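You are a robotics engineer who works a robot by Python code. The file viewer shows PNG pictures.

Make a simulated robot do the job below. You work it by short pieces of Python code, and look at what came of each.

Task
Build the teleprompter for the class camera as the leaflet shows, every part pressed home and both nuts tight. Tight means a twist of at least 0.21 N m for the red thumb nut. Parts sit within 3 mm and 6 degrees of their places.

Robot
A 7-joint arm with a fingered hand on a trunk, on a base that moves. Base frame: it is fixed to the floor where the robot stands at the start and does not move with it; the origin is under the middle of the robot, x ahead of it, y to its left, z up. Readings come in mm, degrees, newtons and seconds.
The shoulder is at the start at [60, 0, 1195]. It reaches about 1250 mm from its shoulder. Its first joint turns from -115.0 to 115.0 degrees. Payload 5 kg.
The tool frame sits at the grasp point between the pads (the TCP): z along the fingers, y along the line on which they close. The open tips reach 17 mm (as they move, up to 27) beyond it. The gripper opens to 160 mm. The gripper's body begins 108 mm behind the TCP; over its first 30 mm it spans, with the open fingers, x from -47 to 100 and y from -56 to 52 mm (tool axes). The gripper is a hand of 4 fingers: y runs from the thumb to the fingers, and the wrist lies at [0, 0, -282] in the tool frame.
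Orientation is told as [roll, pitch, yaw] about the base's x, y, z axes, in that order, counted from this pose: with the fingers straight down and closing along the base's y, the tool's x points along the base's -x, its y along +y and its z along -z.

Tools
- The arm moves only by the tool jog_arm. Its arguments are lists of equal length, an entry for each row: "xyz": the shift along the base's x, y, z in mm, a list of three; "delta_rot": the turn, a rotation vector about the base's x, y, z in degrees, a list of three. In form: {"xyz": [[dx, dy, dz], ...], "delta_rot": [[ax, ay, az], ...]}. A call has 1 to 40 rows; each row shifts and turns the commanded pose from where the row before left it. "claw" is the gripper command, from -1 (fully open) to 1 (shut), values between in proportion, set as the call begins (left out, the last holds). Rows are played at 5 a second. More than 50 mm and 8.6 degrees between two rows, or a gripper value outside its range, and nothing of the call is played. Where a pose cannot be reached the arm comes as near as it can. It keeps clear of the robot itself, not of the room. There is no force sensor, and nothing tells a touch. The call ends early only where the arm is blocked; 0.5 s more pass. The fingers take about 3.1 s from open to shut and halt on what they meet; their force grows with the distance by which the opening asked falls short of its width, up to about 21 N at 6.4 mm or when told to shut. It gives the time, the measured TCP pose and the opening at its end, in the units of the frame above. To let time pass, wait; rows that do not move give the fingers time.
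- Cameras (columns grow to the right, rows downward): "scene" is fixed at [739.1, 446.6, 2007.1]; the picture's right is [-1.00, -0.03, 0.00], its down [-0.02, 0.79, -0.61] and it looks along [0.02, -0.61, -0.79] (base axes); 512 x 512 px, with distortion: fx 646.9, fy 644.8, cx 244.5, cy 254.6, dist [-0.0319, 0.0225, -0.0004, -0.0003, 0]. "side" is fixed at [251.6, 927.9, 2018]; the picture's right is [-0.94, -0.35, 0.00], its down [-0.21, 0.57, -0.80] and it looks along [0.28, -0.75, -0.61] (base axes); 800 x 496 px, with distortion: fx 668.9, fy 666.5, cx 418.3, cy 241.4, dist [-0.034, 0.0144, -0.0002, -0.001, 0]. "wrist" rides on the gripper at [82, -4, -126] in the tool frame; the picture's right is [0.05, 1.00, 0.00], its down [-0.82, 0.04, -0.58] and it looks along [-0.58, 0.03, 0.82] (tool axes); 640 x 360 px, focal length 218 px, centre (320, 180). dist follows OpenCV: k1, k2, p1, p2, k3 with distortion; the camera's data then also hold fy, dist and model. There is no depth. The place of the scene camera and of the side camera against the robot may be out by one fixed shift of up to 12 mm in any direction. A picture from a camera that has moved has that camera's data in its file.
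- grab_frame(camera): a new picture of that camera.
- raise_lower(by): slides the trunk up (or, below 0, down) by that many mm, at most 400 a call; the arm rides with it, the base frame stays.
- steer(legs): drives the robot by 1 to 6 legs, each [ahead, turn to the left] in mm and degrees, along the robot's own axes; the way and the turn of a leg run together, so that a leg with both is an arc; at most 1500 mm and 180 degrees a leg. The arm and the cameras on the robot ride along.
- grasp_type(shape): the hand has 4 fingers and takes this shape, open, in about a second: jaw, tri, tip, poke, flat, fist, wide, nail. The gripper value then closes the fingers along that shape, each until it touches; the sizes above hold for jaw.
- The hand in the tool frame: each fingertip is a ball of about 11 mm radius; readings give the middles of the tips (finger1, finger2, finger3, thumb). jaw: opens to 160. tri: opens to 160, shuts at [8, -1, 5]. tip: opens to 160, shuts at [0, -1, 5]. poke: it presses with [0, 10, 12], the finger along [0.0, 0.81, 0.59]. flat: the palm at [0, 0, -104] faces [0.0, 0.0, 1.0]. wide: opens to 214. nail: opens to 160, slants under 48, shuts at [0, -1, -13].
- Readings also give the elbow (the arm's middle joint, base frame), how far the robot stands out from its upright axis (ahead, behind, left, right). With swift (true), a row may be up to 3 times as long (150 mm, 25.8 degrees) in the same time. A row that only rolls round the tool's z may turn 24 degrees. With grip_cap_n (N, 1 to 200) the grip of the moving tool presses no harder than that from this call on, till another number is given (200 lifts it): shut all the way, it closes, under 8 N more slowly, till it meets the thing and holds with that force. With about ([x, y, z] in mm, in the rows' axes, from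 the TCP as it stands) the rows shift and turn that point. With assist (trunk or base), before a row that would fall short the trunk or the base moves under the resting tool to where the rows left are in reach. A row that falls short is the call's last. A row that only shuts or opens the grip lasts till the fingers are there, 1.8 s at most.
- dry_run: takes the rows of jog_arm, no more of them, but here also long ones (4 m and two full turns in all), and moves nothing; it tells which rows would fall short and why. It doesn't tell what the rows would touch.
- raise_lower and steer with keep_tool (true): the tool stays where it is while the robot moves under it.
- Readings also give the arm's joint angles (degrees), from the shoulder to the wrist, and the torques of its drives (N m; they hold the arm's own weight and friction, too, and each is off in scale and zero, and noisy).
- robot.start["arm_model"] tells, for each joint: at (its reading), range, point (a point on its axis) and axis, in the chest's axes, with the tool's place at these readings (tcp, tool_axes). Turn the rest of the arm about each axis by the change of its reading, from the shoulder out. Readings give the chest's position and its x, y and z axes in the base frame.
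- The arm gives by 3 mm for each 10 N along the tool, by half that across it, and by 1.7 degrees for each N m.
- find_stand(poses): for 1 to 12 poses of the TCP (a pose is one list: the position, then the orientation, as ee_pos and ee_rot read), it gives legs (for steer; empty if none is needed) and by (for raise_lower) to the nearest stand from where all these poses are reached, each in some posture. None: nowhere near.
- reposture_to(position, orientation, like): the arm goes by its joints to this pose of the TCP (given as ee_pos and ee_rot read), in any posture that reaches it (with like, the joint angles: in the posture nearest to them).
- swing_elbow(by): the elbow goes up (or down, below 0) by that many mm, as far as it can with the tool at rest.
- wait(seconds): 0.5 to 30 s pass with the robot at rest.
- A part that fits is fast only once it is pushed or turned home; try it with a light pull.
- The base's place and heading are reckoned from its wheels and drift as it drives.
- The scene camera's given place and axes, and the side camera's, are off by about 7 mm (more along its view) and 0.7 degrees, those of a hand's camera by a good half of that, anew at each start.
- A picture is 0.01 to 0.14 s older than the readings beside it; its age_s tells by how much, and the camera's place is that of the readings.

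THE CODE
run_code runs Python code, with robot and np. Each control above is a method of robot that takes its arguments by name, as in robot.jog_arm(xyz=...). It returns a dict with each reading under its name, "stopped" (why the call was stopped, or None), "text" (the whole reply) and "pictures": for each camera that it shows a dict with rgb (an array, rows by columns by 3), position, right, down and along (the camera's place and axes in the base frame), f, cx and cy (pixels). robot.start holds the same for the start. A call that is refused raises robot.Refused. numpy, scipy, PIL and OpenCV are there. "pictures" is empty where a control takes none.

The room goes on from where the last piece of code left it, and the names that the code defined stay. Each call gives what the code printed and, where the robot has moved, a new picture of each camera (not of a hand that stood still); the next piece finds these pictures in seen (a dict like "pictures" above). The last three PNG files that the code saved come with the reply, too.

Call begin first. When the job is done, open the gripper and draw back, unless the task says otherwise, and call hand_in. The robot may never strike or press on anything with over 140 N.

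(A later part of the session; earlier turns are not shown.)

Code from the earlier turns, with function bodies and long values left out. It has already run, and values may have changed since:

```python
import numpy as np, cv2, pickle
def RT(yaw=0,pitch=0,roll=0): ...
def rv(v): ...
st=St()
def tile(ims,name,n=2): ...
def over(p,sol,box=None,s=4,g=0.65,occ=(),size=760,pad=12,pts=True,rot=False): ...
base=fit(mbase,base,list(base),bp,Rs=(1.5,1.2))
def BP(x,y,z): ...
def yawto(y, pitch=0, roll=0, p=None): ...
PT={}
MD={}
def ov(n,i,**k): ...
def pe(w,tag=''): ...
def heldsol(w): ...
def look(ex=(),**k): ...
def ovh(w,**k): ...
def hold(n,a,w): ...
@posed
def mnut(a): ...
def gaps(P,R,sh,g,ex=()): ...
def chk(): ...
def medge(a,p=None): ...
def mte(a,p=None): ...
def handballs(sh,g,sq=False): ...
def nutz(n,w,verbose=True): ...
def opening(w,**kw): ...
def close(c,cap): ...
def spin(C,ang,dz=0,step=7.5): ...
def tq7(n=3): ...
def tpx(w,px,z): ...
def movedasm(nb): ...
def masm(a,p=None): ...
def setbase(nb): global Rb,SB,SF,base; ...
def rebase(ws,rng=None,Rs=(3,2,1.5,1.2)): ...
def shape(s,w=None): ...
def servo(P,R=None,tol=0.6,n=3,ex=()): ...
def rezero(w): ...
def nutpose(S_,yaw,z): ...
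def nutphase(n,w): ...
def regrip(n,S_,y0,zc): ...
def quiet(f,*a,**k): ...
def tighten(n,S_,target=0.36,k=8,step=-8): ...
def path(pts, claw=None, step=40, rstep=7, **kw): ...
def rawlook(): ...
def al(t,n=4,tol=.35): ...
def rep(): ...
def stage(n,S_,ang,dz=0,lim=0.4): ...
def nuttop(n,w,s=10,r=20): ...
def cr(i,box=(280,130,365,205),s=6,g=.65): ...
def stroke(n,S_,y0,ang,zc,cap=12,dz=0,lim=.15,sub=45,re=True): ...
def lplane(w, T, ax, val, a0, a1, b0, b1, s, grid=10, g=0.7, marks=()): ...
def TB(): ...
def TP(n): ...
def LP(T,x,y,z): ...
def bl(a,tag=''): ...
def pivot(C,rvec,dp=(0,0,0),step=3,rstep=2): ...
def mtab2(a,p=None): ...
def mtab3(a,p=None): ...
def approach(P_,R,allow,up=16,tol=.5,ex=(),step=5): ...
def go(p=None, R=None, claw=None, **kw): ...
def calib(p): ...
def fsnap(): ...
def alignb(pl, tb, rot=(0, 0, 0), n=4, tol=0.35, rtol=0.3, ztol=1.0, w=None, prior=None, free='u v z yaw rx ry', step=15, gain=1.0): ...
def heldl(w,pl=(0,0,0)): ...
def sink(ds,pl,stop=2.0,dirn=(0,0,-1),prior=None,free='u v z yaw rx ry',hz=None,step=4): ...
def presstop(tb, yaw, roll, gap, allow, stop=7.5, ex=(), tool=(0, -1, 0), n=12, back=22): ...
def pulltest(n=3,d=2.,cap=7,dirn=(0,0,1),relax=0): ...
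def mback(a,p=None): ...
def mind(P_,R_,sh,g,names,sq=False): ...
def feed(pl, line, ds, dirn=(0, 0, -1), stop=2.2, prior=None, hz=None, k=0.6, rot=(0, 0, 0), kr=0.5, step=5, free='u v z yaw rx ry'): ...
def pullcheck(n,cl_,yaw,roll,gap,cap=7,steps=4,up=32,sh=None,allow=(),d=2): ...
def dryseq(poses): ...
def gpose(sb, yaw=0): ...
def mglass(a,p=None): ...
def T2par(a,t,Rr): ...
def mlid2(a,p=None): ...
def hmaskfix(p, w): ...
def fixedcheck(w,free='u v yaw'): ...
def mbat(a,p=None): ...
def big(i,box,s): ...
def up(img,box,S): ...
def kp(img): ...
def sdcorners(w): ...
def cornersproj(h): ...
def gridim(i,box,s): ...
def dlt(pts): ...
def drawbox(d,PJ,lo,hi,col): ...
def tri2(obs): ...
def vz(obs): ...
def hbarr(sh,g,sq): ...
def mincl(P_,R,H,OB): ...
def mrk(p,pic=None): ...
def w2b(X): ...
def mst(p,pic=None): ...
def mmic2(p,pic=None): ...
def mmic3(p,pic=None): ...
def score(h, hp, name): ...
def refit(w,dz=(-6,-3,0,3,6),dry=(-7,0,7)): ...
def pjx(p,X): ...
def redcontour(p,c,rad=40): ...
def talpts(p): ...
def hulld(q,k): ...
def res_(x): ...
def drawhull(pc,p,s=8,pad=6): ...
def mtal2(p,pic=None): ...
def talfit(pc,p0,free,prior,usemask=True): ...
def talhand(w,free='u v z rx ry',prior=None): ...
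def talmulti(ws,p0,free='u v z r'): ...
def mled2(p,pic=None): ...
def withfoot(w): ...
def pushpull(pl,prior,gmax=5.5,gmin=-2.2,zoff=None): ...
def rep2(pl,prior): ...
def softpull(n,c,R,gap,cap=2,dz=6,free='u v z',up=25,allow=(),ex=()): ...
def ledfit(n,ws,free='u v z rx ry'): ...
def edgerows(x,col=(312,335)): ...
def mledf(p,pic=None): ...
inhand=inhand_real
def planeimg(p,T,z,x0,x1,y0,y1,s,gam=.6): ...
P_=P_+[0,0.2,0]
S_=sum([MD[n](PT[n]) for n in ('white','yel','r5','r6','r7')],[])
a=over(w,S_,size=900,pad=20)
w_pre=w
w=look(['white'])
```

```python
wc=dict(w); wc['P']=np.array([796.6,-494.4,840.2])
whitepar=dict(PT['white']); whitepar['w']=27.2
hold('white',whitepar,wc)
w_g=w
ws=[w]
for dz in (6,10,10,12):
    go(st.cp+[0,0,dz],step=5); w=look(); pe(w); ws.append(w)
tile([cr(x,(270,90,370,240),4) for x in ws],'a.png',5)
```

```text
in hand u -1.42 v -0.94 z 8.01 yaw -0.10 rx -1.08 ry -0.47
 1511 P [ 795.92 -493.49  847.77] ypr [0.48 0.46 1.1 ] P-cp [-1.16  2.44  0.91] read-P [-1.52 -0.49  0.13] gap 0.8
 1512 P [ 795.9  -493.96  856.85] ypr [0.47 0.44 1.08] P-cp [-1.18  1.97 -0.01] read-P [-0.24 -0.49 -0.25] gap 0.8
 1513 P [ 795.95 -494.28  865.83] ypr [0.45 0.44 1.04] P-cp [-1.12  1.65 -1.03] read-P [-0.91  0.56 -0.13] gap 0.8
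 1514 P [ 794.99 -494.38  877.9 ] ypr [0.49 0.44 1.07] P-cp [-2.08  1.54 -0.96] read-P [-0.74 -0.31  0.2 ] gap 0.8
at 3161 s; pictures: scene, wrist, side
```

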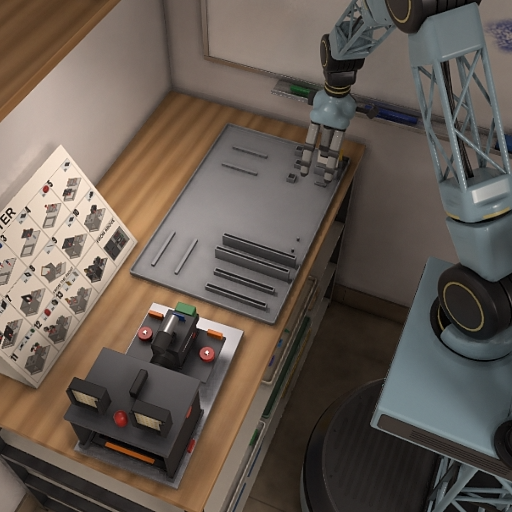

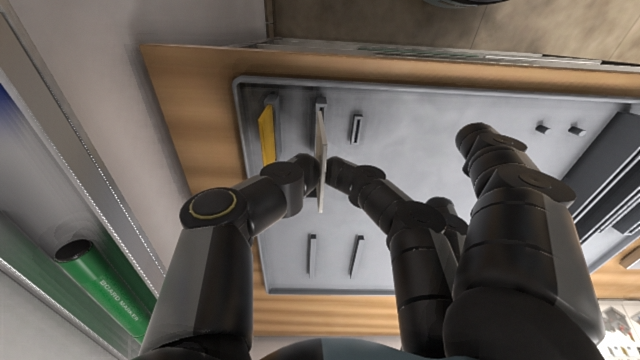

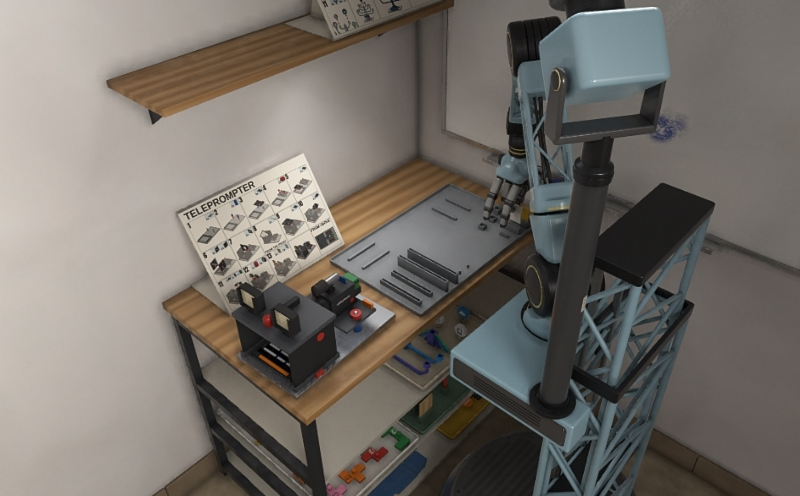

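```python
st.allow=set()
go(st.cp+[0,15,30],step=10); go([800,-380,960],step=15)
w=look(); pe(w); ws.append(w)
tile([cr(x,(285,90,355,230),5) for x in (ws[0],ws[2],ws[4],ws[5])]+[ovh(w,size=700)],'a.png',5)
```

```text
1515 P [ 798.45 -378.19  959.4 ] ypr [0.56 0.49 1.08] P-cp [-1.55  1.81 -0.6 ] read-P [-0.26  0.28  0.6 ] gap 0.4
at 3165 s; pictures: scene, wrist, side, a.png
```

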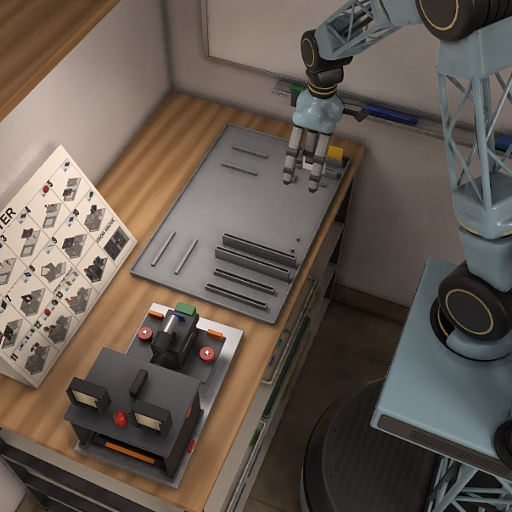

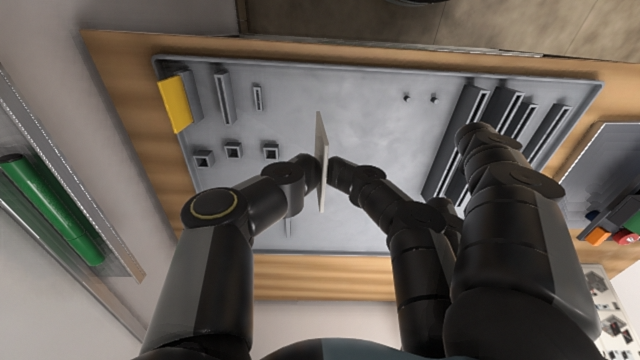

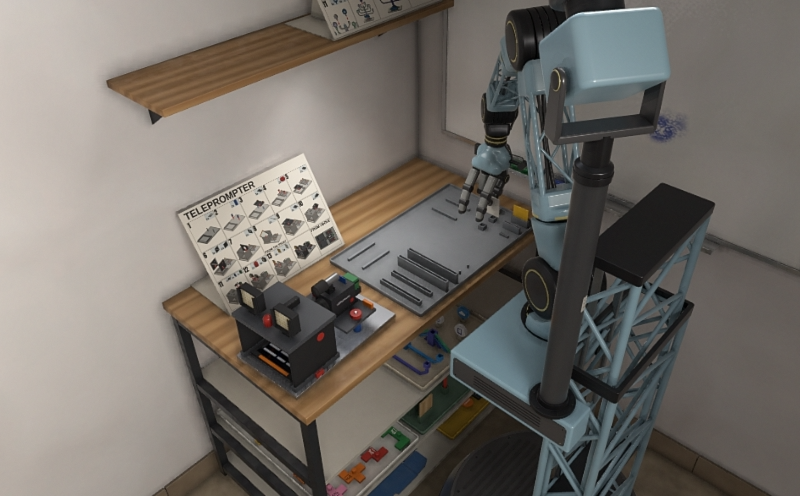

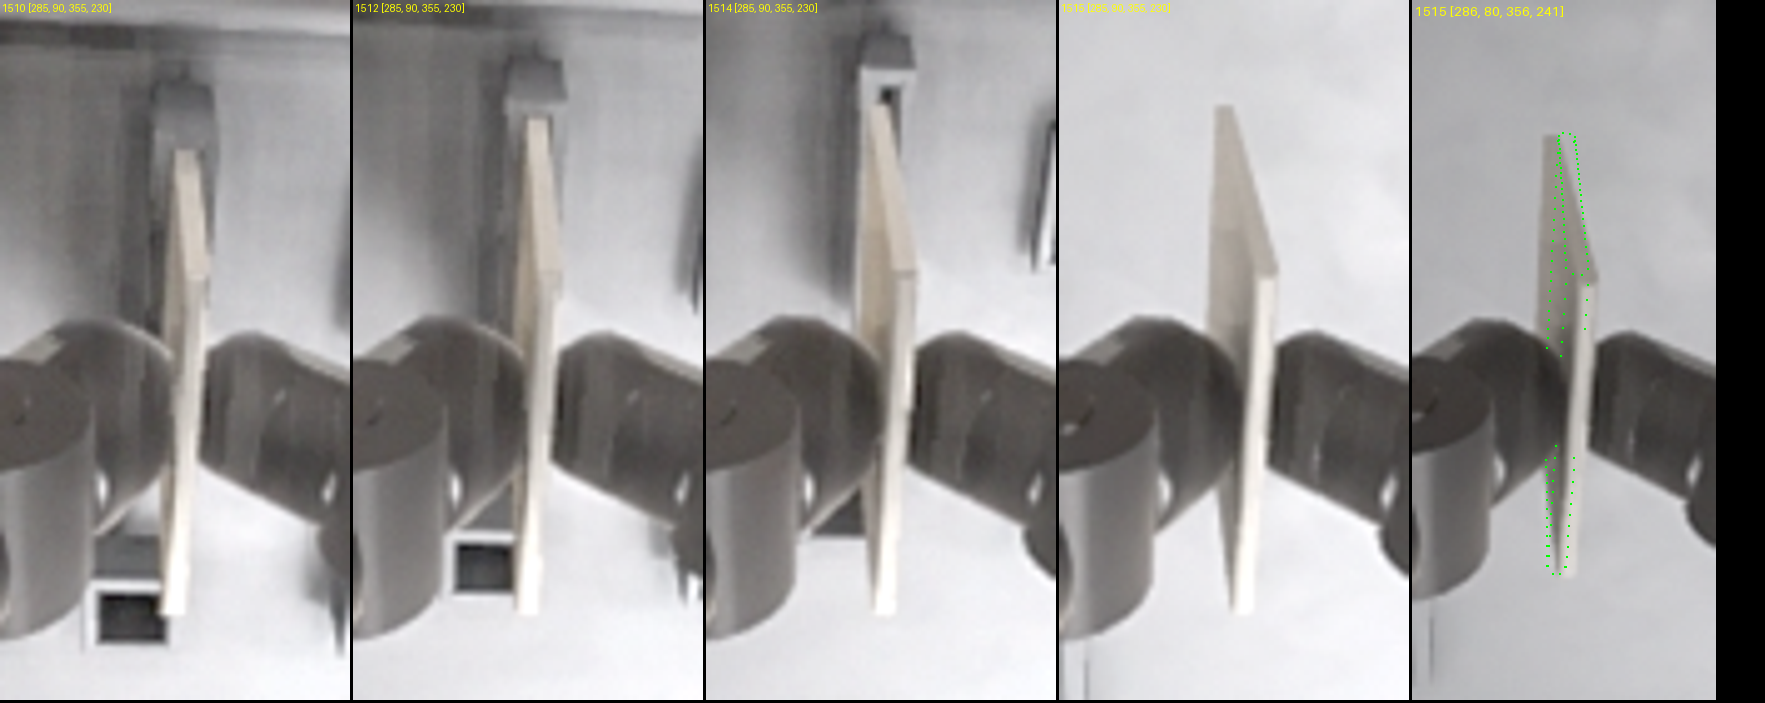

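```python
w_ref=w
tL=LP(TP('led2'),0.25,12.85,0); print(tL, w2b(tL))
go([800,-300,1095],step=15)
yawto(base['yaw'],0,5.5,[815,0,1095]) if False else go([815,0,1095],RT(base['yaw'],0,5.5),step=15)
go([tL[0],tL[1],1095],step=15); st.yaw=base['yaw']
w=look(); pe(w)
h0=dict(st.h)
st.h=dict(st.h,rx=-5.5,v=0); st.h0=dict(st.h)
inhand(w,prior=dict(z=1,rx=4))
tile([cr(x,(285,90,355,230),5) for x in (w_ref,w)]+[ovh(w,size=700)],'a.png',5)
```

```text
[ 827.28  353.75 1004.59] [-58.96  48.22 210.05]
 1516 P [ 825.42  357.02 1094.7 ] ypr [ 3.34 -0.48  5.36] P-cp [-1.86  3.27 -0.3 ] read-P [-0.02 -0.89  0.7 ] gap 0.3
fit n=71 med|e|=0.23 in=0.77: u -0.12(0.40), v 1.25(0.13), z 8.23(0.65), yaw -0.26(0.24), rx -6.64(0.19), ry 1.04(0.33)
at 3178 s; pictures: scene, wrist, side, a.png
```

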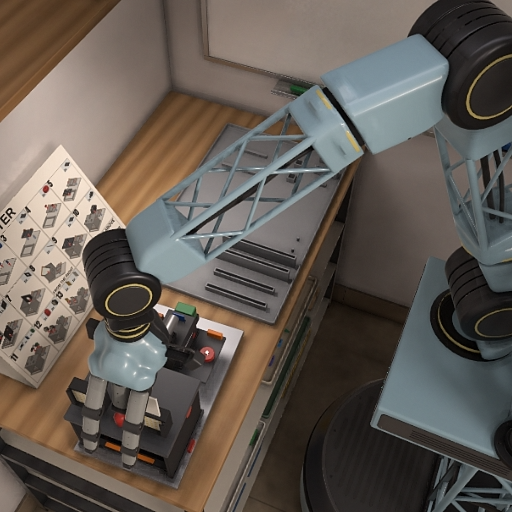

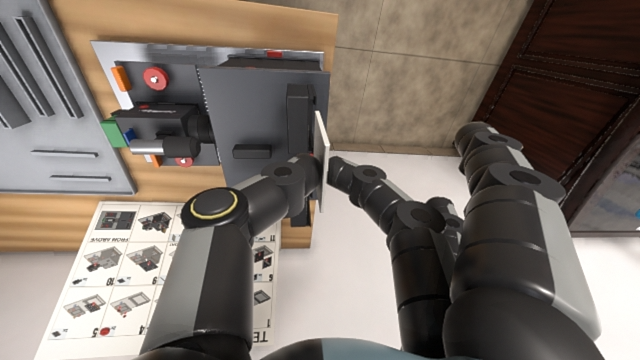

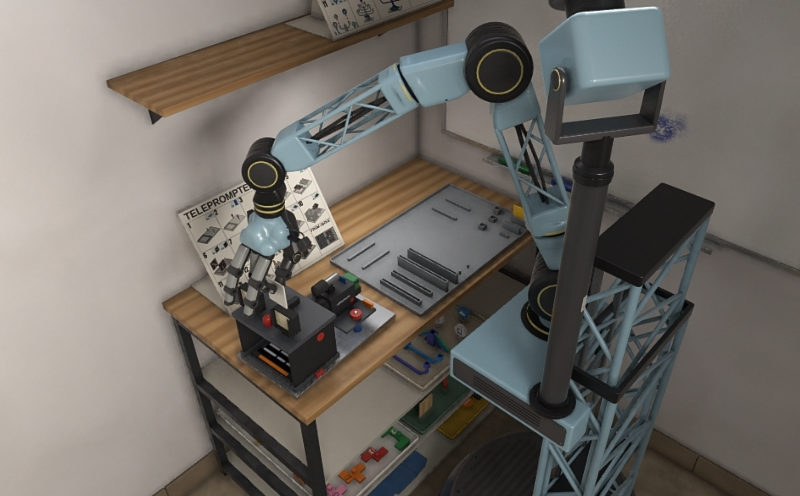

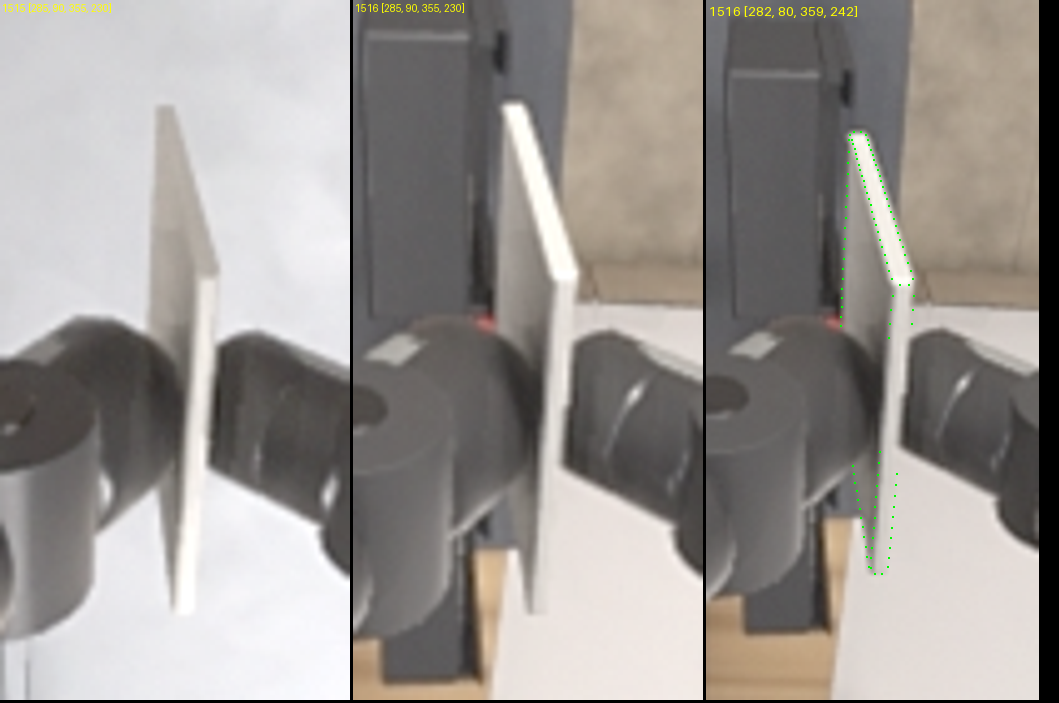

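```python
st.h0=dict(st.h); PR=dict(z=.5,rx=1.5,ry=1.5,u=1,v=1,yaw=1)
sl=w2b(tL)
st.cp=w['P'].copy()
w=alignb((0,0,-62),sl+[0,0,10],rot=(0,0,0.12),n=4,w=w,prior=PR,step=8)
S_=MD['led2'](PT['led2'])
a=over(w,S_+heldsol(w),size=900,pad=15)
tile([a,cr(w,(280,80,360,200),7)],'a.png',2)
```

```text
ab 1516 e [  2.45  -2.47 -26.44] r [ 1.28 -0.55  0.47] hz 8.2 0.3
  ab 1517 e [-0.88 -0.09 -1.4 ] r [ 0.06 -0.13  0.19] hz 8.2 0.3
  ab 1518 e [ 0.44 -0.07  0.21] r [-0.02 -0.18  0.15] hz 8.3 0.3
  ab 1519 e [ 0.41 -0.1   0.24] r [ 0.   -0.18  0.17] hz 8.2 0.3
  ab 1520 e [0.05 0.49 0.78] r [ 0.46 -0.01 -0.36] hz 8.2 0.3
at 3182 s; pictures: scene, wrist, side, a.png
```

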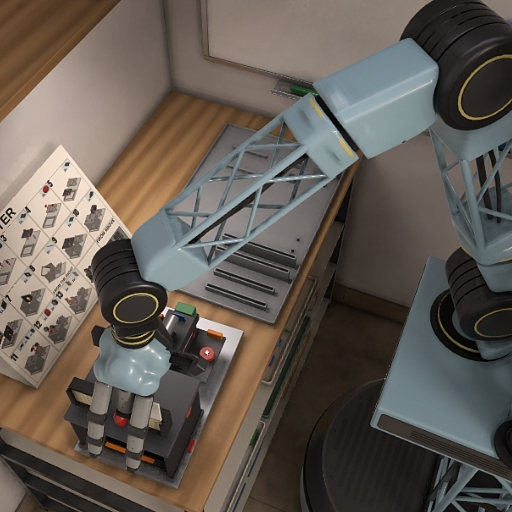

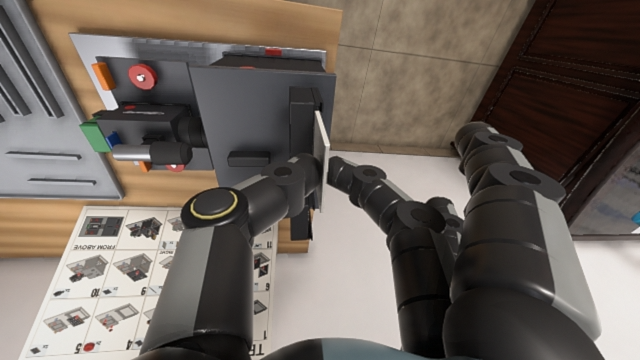

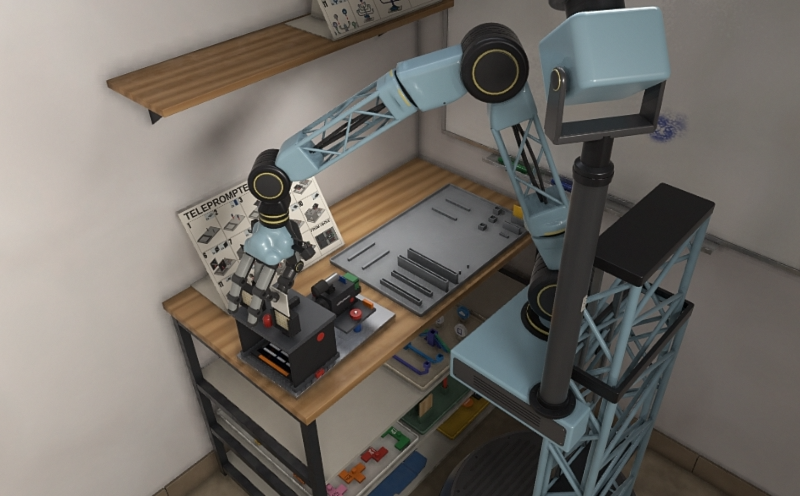

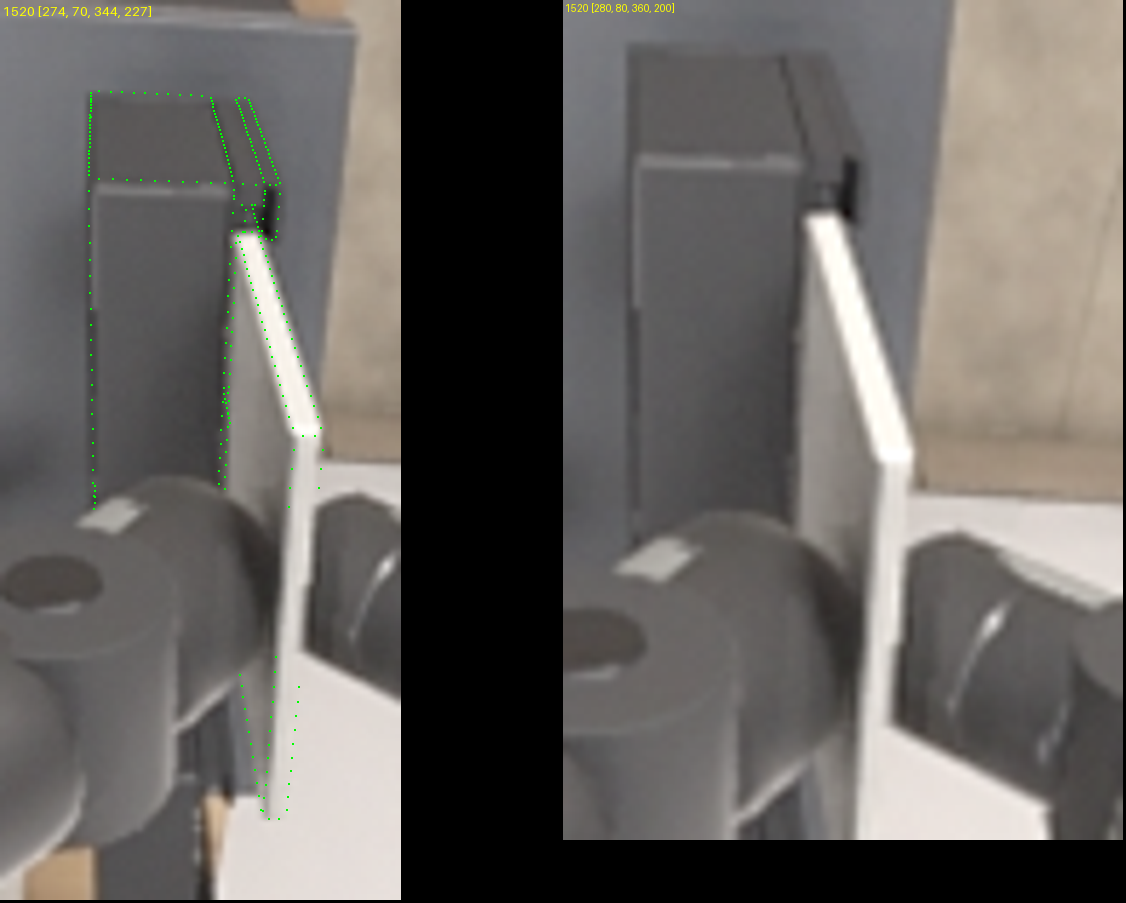

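```python
FC=(27.2,0,-62); NC=(-27.2,0,-62)
w=alignb(FC,sl+[25.6,0.1,3],rot=(0,4,0.12),n=3,w=w,prior=PR,step=5)
print(heldl(w,FC)[0]-sl,heldl(w,NC)[0]-sl)
sc,sd_=fsnap()
a=over(w,S_+heldsol(w),size=800,pad=15)
b=over(sd_,S_+heldsol(w),size=800,pad=10)
pp_=pjx(sd_,np.array([tL])); print(pp_)
tile([a,cr(w,(290,90,345,170),10),b],'a.png',3)
```

```text
ab 1520 e [-1.55  0.37 -6.21] r [ 0.44  3.99 -0.37] hz 8.2 0.3
  ab 1521 e [ 0.12 -0.04  0.04] r [-0.25  0.11 -0.01] hz 8.2 0.3
[25.48  0.14  2.96] [-28.8    0.     6.65]
[[279.89 314.19]]
at 3184 s; pictures: scene, wrist, side, a.png
```

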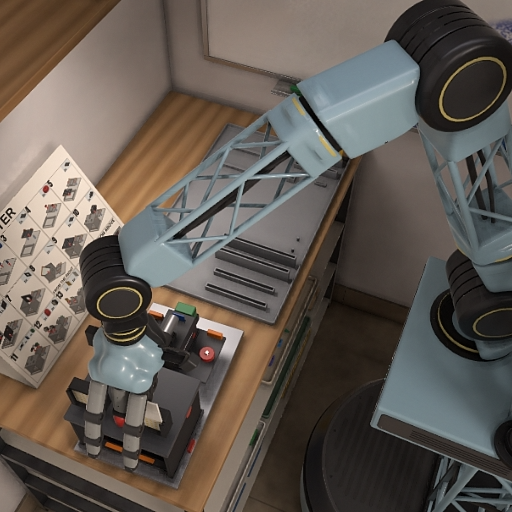

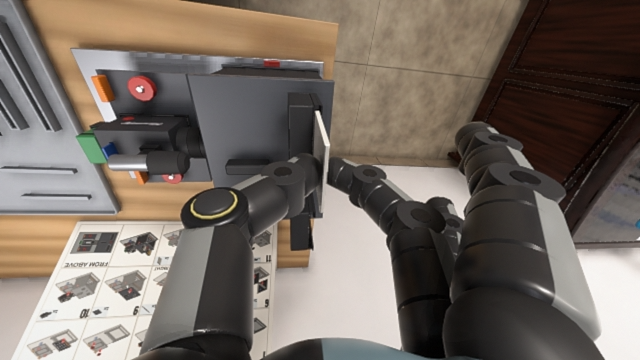

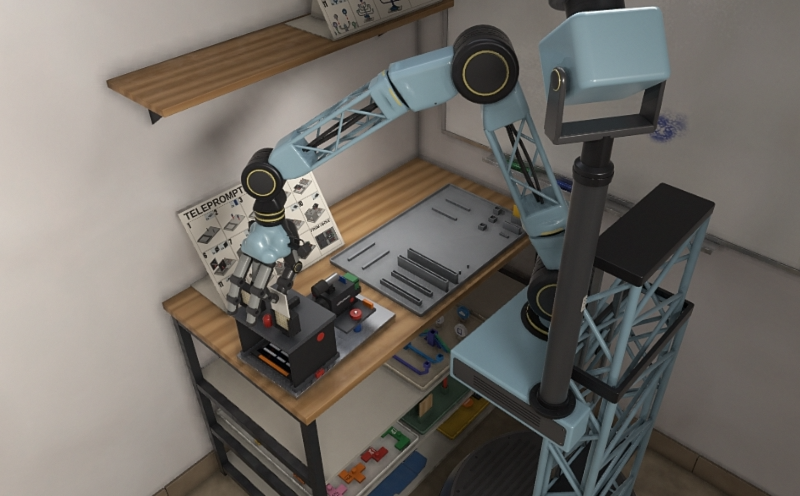

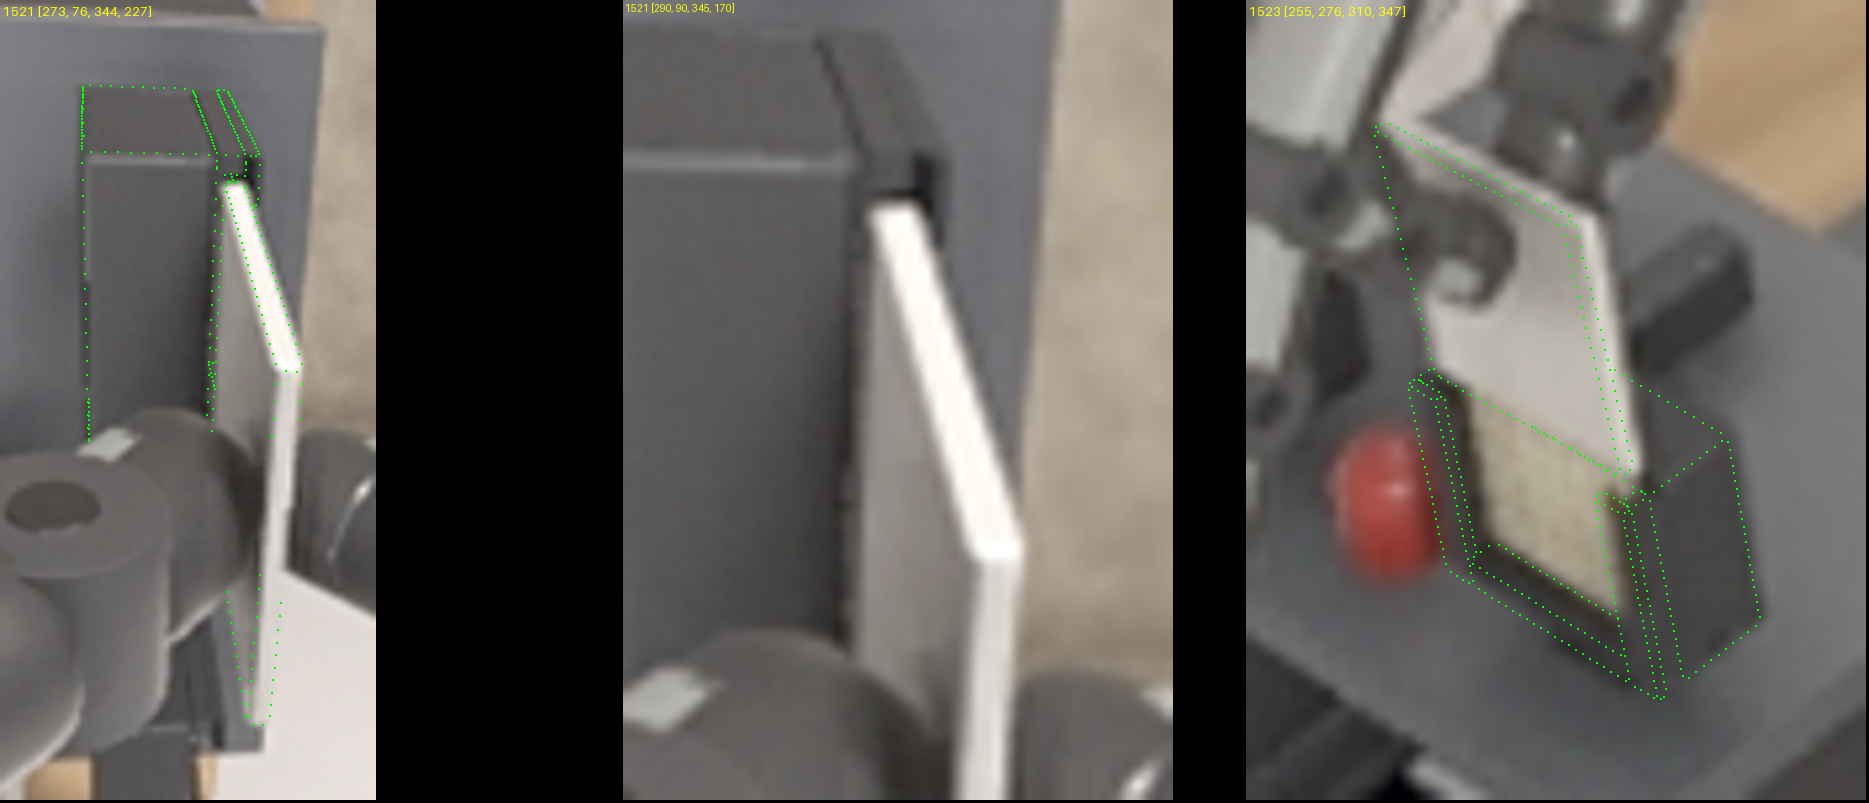

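```python
st.allow={'led2'}
st.w=w
w=feed(FC,sl+[25.5,0.1,0],[2,2,1.5],stop=1.3,prior=PR,rot=(0,4,0.12))
print(heldl(w,FC)[0]-sl,heldl(w,NC)[0]-sl,{k:round(st.h[k],2) for k in 'u v z yaw rx ry'.split()})
sc,sd_=fsnap()
a=over(w,S_+heldsol(w),size=800,pad=15)
tile([a,cr(w,(290,90,345,170),10),cr(sd_,(255,276,310,347),11)],'a.png',3)
```

```text
1524 pt [-32.6  47.4 210.9] rot [-0.   3.9  0.3] give [ 0.8 -0.8 -0.3] hz 8.2 0.3 [-28.24 -14.05]
1525 pt [-34.3  48.8 208.9] rot [-0.1  3.8  0.3] give [-0.5  0.1 -0.3] hz 8.2 0.3 [-28.19 -14.15]
1526 pt [-33.4  48.8 207.9] rot [-0.2  3.8  0.1] give [-0.2  0.4  0.2] hz 8.2 0.3 [-28.6  -14.93]
[25.58  0.53 -2.16] [-28.7    0.42   1.48] {'u': -0.11, 'v': 1.24, 'z': 8.2, 'yaw': -0.49, 'rx': -6.86, 'ry': 1.11}
at 3187 s; pictures: scene, wrist, side, a.png
```

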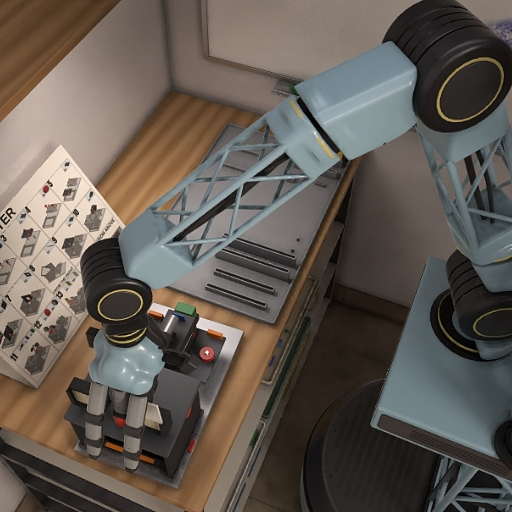

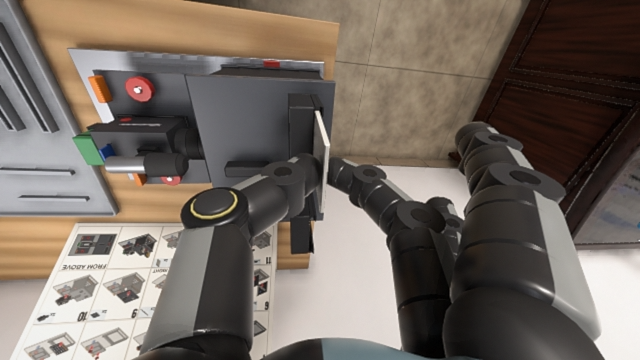

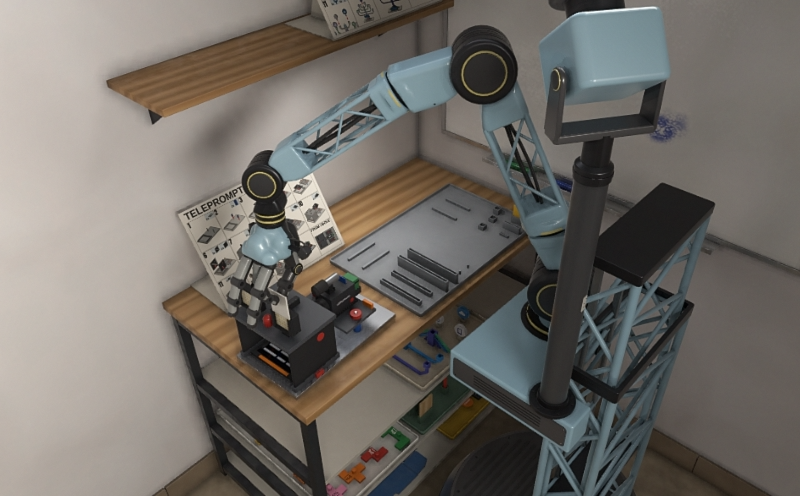

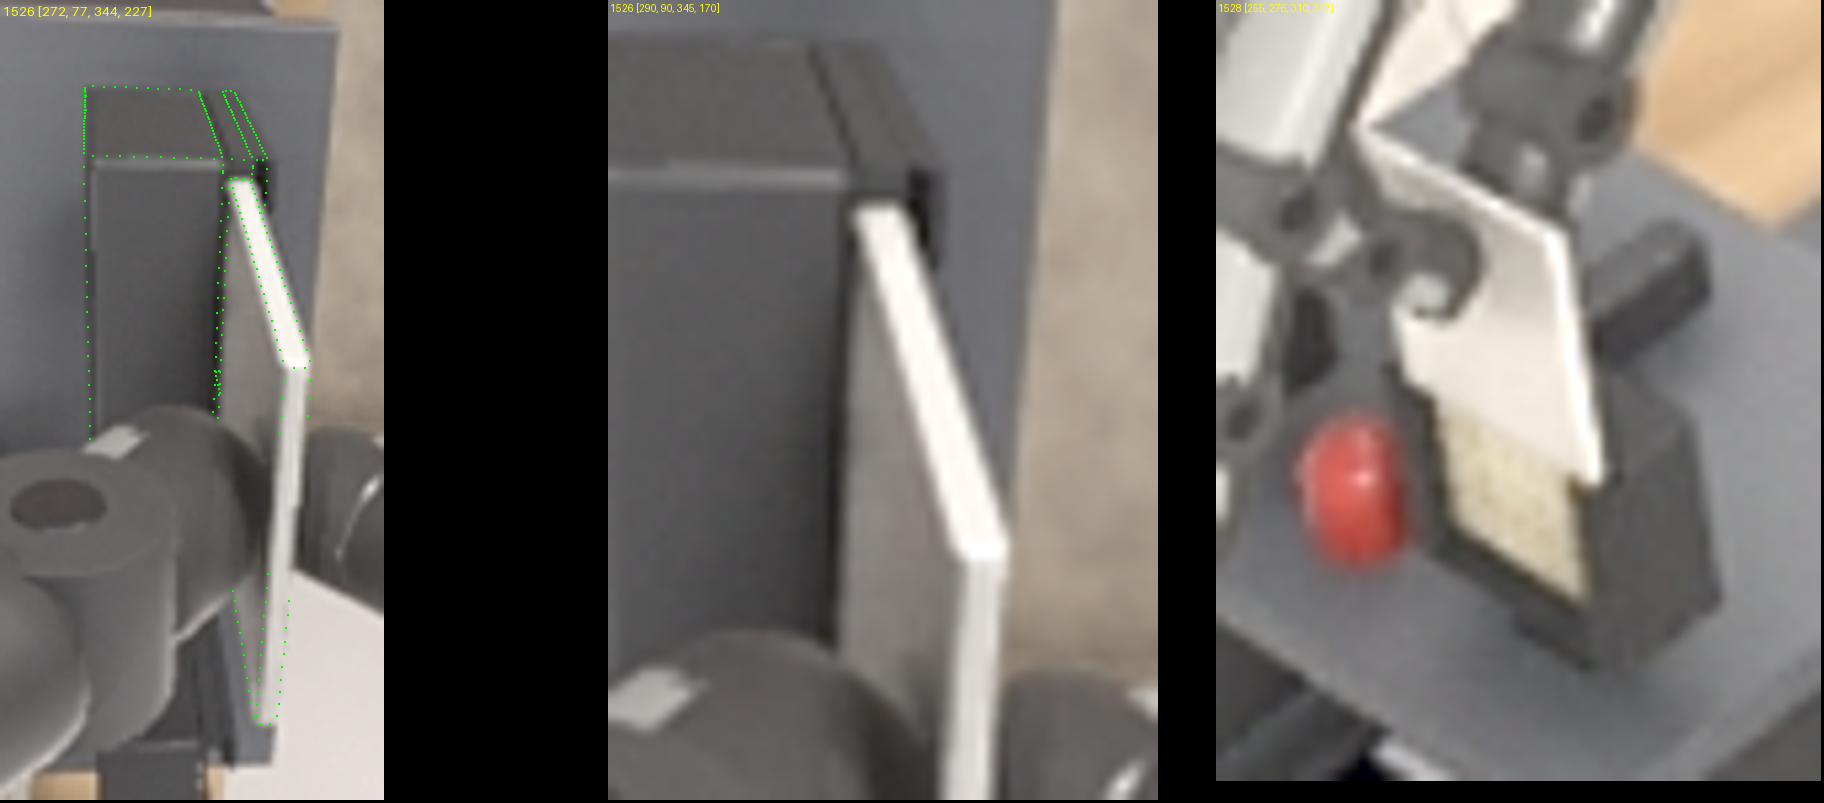

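```python
Tb=TB()
def hs(): return {k:round(float(st.h[k]),2) for k in 'u v z yaw rx ry'.split()}
def mvb(d,rot=(0,0,0),pl=(0,0,-62),step=4):
    w=st.w; Tb=TB(); l,r=heldl(w,pl); c=BP(*l); dR=rv(Tb[1]@np.array(rot,float)); Pn=c+dR@(w['P']-c)+Tb[1]@np.array(d,float)
    go(st.cp+Pn-w['P'],dR@st.cR,step=step); w=look(); inhand(w,prior=PR,verbose=False); st.w=w
    l,r=heldl(w,FC); print(w['id'],'FC',(l-sl).round(1),'NC',(heldl(w,NC)[0]-sl).round(1),'rot',r.round(1),'give',(Tb[1].T@(w['P']-st.cp-st.e0)).round(1),hs(),st.gap,st.tq[[1,3]]); return w
w=mvb([2.2,-0.3,0])
sc,sd_=fsnap()
a=over(w,S_+heldsol(w),size=800,pad=15)
tile([a,cr(w,(290,90,345,170),10),cr(sd_,(255,276,310,347),11)],'a.png',3)
```

```text
1529 FC [26.4  0.1 -2.7] NC [-27.8  -0.9   2. ] rot [0.1 4.9 1. ] give [-0.5 -0.6  0.1] {'u': 0.09, 'v': 1.47, 'z': 8.2, 'yaw': 0.3, 'rx': -6.77, 'ry': 2.23} 0.3 [-28.43 -14.47]
at 3188 s; pictures: scene, wrist, side, a.png
```

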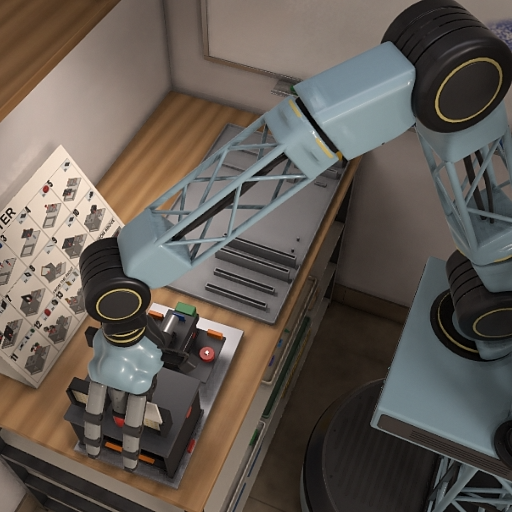

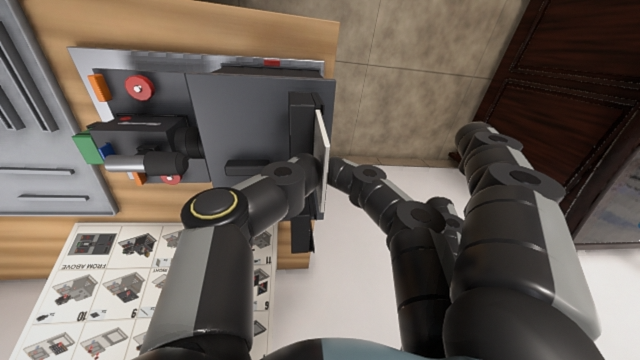

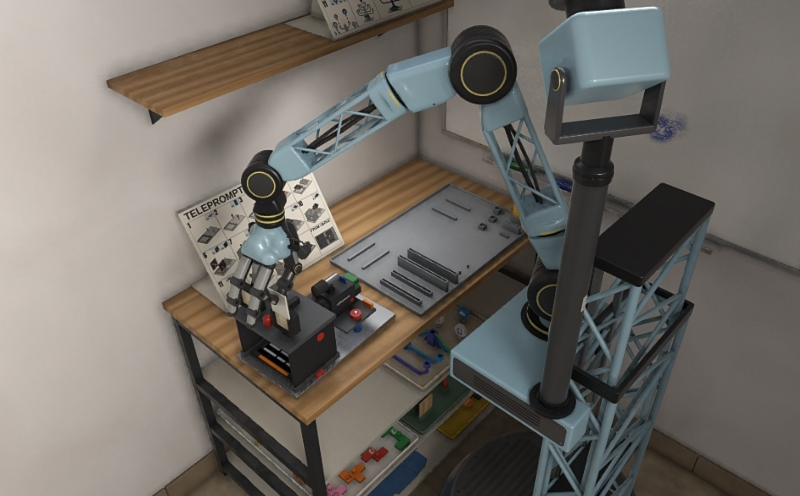

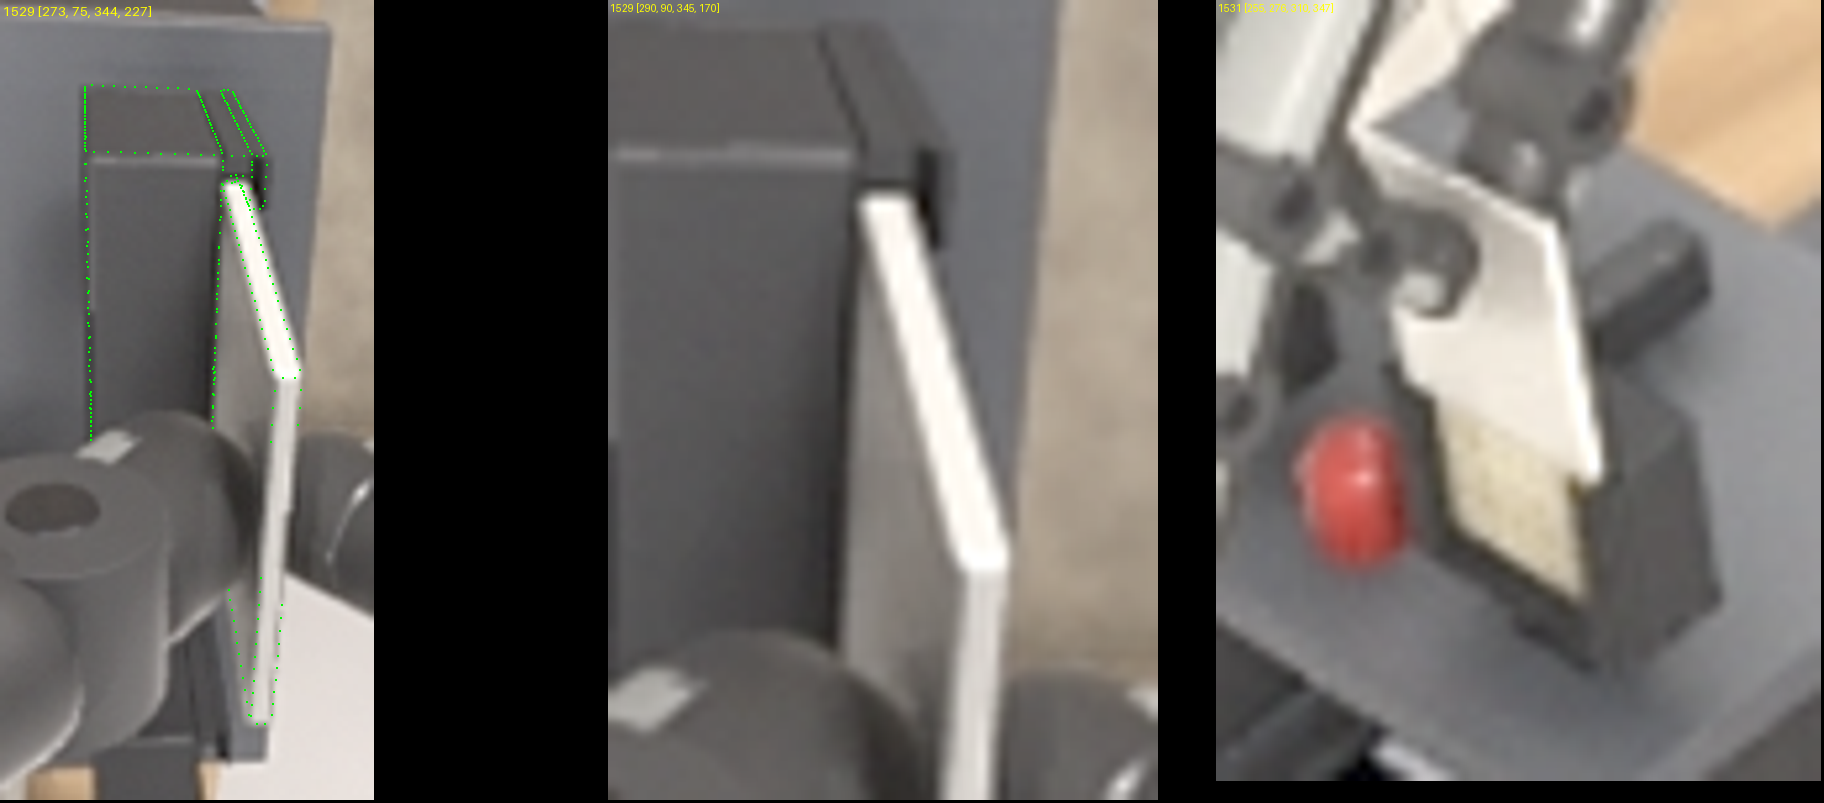

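```python
w=mvb([0.2,0.3,-0.3],rot=(0,-2.2,-0.5),pl=FC)
w1=w
w=mvb([0,0,-1.2],rot=(0,-1.2,0),pl=FC)
sc,sd_=fsnap()
a=over(w,S_+heldsol(w),size=800,pad=15)
tile([cr(w1,(290,90,345,170),10),cr(w,(290,90,345,170),10),cr(sd_,(255,276,310,347),11)],'a.png',3)
```

```text
1532 FC [27.2 -0.3 -2.3] NC [-27.1  -0.2  -0.5] rot [ 0.1  1.8 -0.1] give [-0.8 -0.8  0.4] {'u': -0.03, 'v': 1.19, 'z': 8.31, 'yaw': -0.24, 'rx': -6.9, 'ry': 1.12} 0.1 [-27.18 -14.68]
1533 FC [28.3 -0.3 -4. ] NC [-26.1   0.3  -3.7] rot [-0.5  0.3 -0.7] give [-0.2 -0.2 -0.3] {'u': 0.18, 'v': 1.48, 'z': 8.27, 'yaw': -0.19, 'rx': -7.35, 'ry': 0.72} 0.1 [-27.36 -14.43]
at 3190 s; pictures: scene, wrist, side, a.png
```

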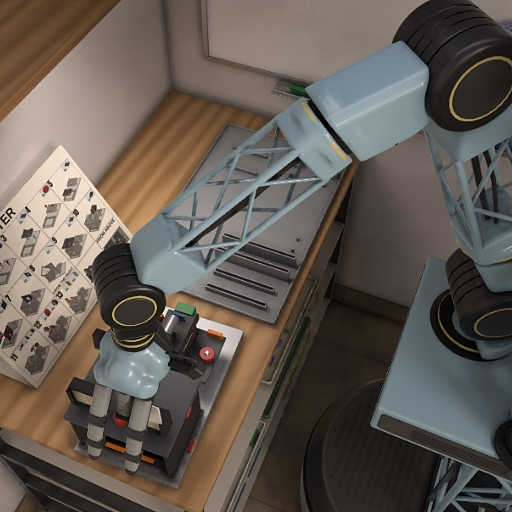

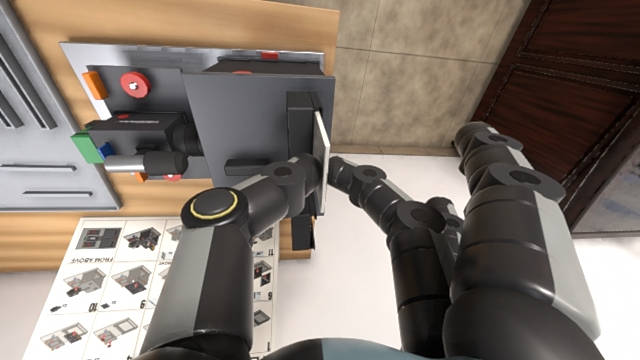

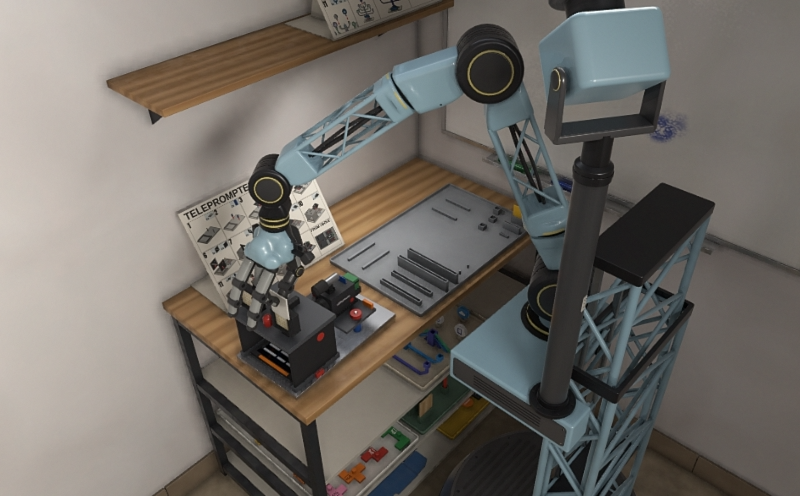

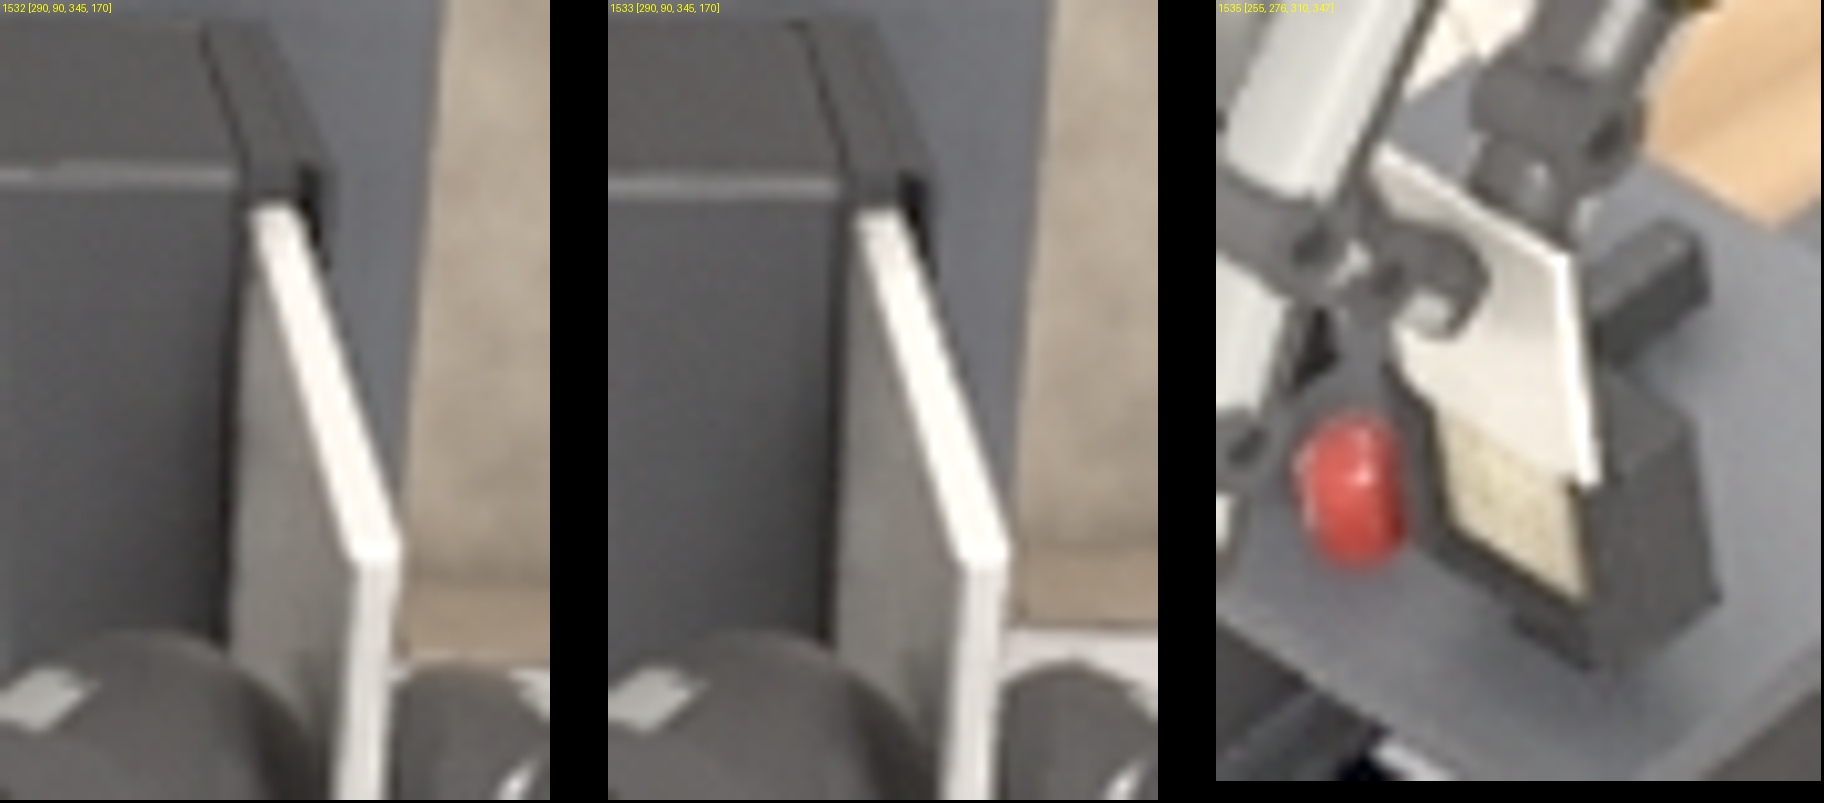

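```python
ws=[]
for dz in (3,4,5,6,6,6):
    l,r=heldl(st.w,(0,0,0)); e=np.clip((sl+[0.2,0,0]-l)[:2]*.5,-.6,.6)
    w=mvb([e[0],e[1],-dz]); ws.append(w)
    g=TB()[1].T@(w['P']-st.cp-st.e0)
    if g[2]>1.3 or st.h['z']>9.5: break
sc,sd_=fsnap()
tile([cr(x,(285,90,350,225),6) for x in (ws[0],ws[-1])]+[cr(sd_,(255,276,310,347),11)],'a.png',3)
print(w['P'], w2b(w['P'])-sl)
```

```text
1536 FC [28.8  0.2 -6.3] NC [-25.6   0.8  -7. ] rot [ 0.6 -0.7 -0.6] give [-0.4 -0.2 -0. ] {'u': 0.27, 'v': 1.06, 'z': 8.22, 'yaw': -0.16, 'rx': -6.23, 'ry': -0.27} 0.1 [-27.89 -14.67]
1537 FC [ 26.9   0.2 -10.8] NC [-27.5   0.9 -10.5] rot [ 1.1  0.4 -0.7] give [-0.4 -0.6 -0.1] {'u': -0.11, 'v': 0.97, 'z': 8.24, 'yaw': -0.25, 'rx': -5.81, 'ry': 0.78} 0.1 [-28.21 -14.25]
1538 FC [ 26.7   1.7 -16.4] NC [-27.7   2.  -16. ] rot [ 0.9  0.4 -0.4] give [-0.7  0.4 -0.6] {'u': -0.0, 'v': 1.12, 'z': 8.22, 'yaw': 0.1, 'rx': -5.88, 'ry': 0.88} 0.1 [-27.57 -14.48]
1539 FC [ 27.4   0.1 -22.5] NC [-27.    0.9 -22. ] rot [ 0.5  0.5 -0.8] give [-0.1 -0.2 -0.7] {'u': 0.03, 'v': 1.31, 'z': 8.24, 'yaw': -0.42, 'rx': -6.32, 'ry': 0.99} 0.1 [-27.66 -14.89]
1540 FC [ 26.9   0.8 -28.3] NC [-27.5   1.5 -28. ] rot [ 0.6  0.3 -0.8] give [-0.4  0.2 -0.6] {'u': 0.01, 'v': 1.33, 'z': 8.23, 'yaw': -0.35, 'rx': -6.17, 'ry': 0.83} 0.1 [-27.56 -14.34]
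1541 FC [ 27.2   0.1 -32.1] NC [-27.2   0.7 -31.5] rot [ 0.1  0.7 -0.6] give [0.2 0.1 1.8] {'u': -0.01, 'v': 1.5, 'z': 8.26, 'yaw': -0.13, 'rx': -6.65, 'ry': 1.1} 0.0 [-25.53 -12.26]
[ 828.09  353.56 1026.43] [ 0.8  -0.24 21.84]
at 3197 s; pictures: scene, wrist, side, a.png
```

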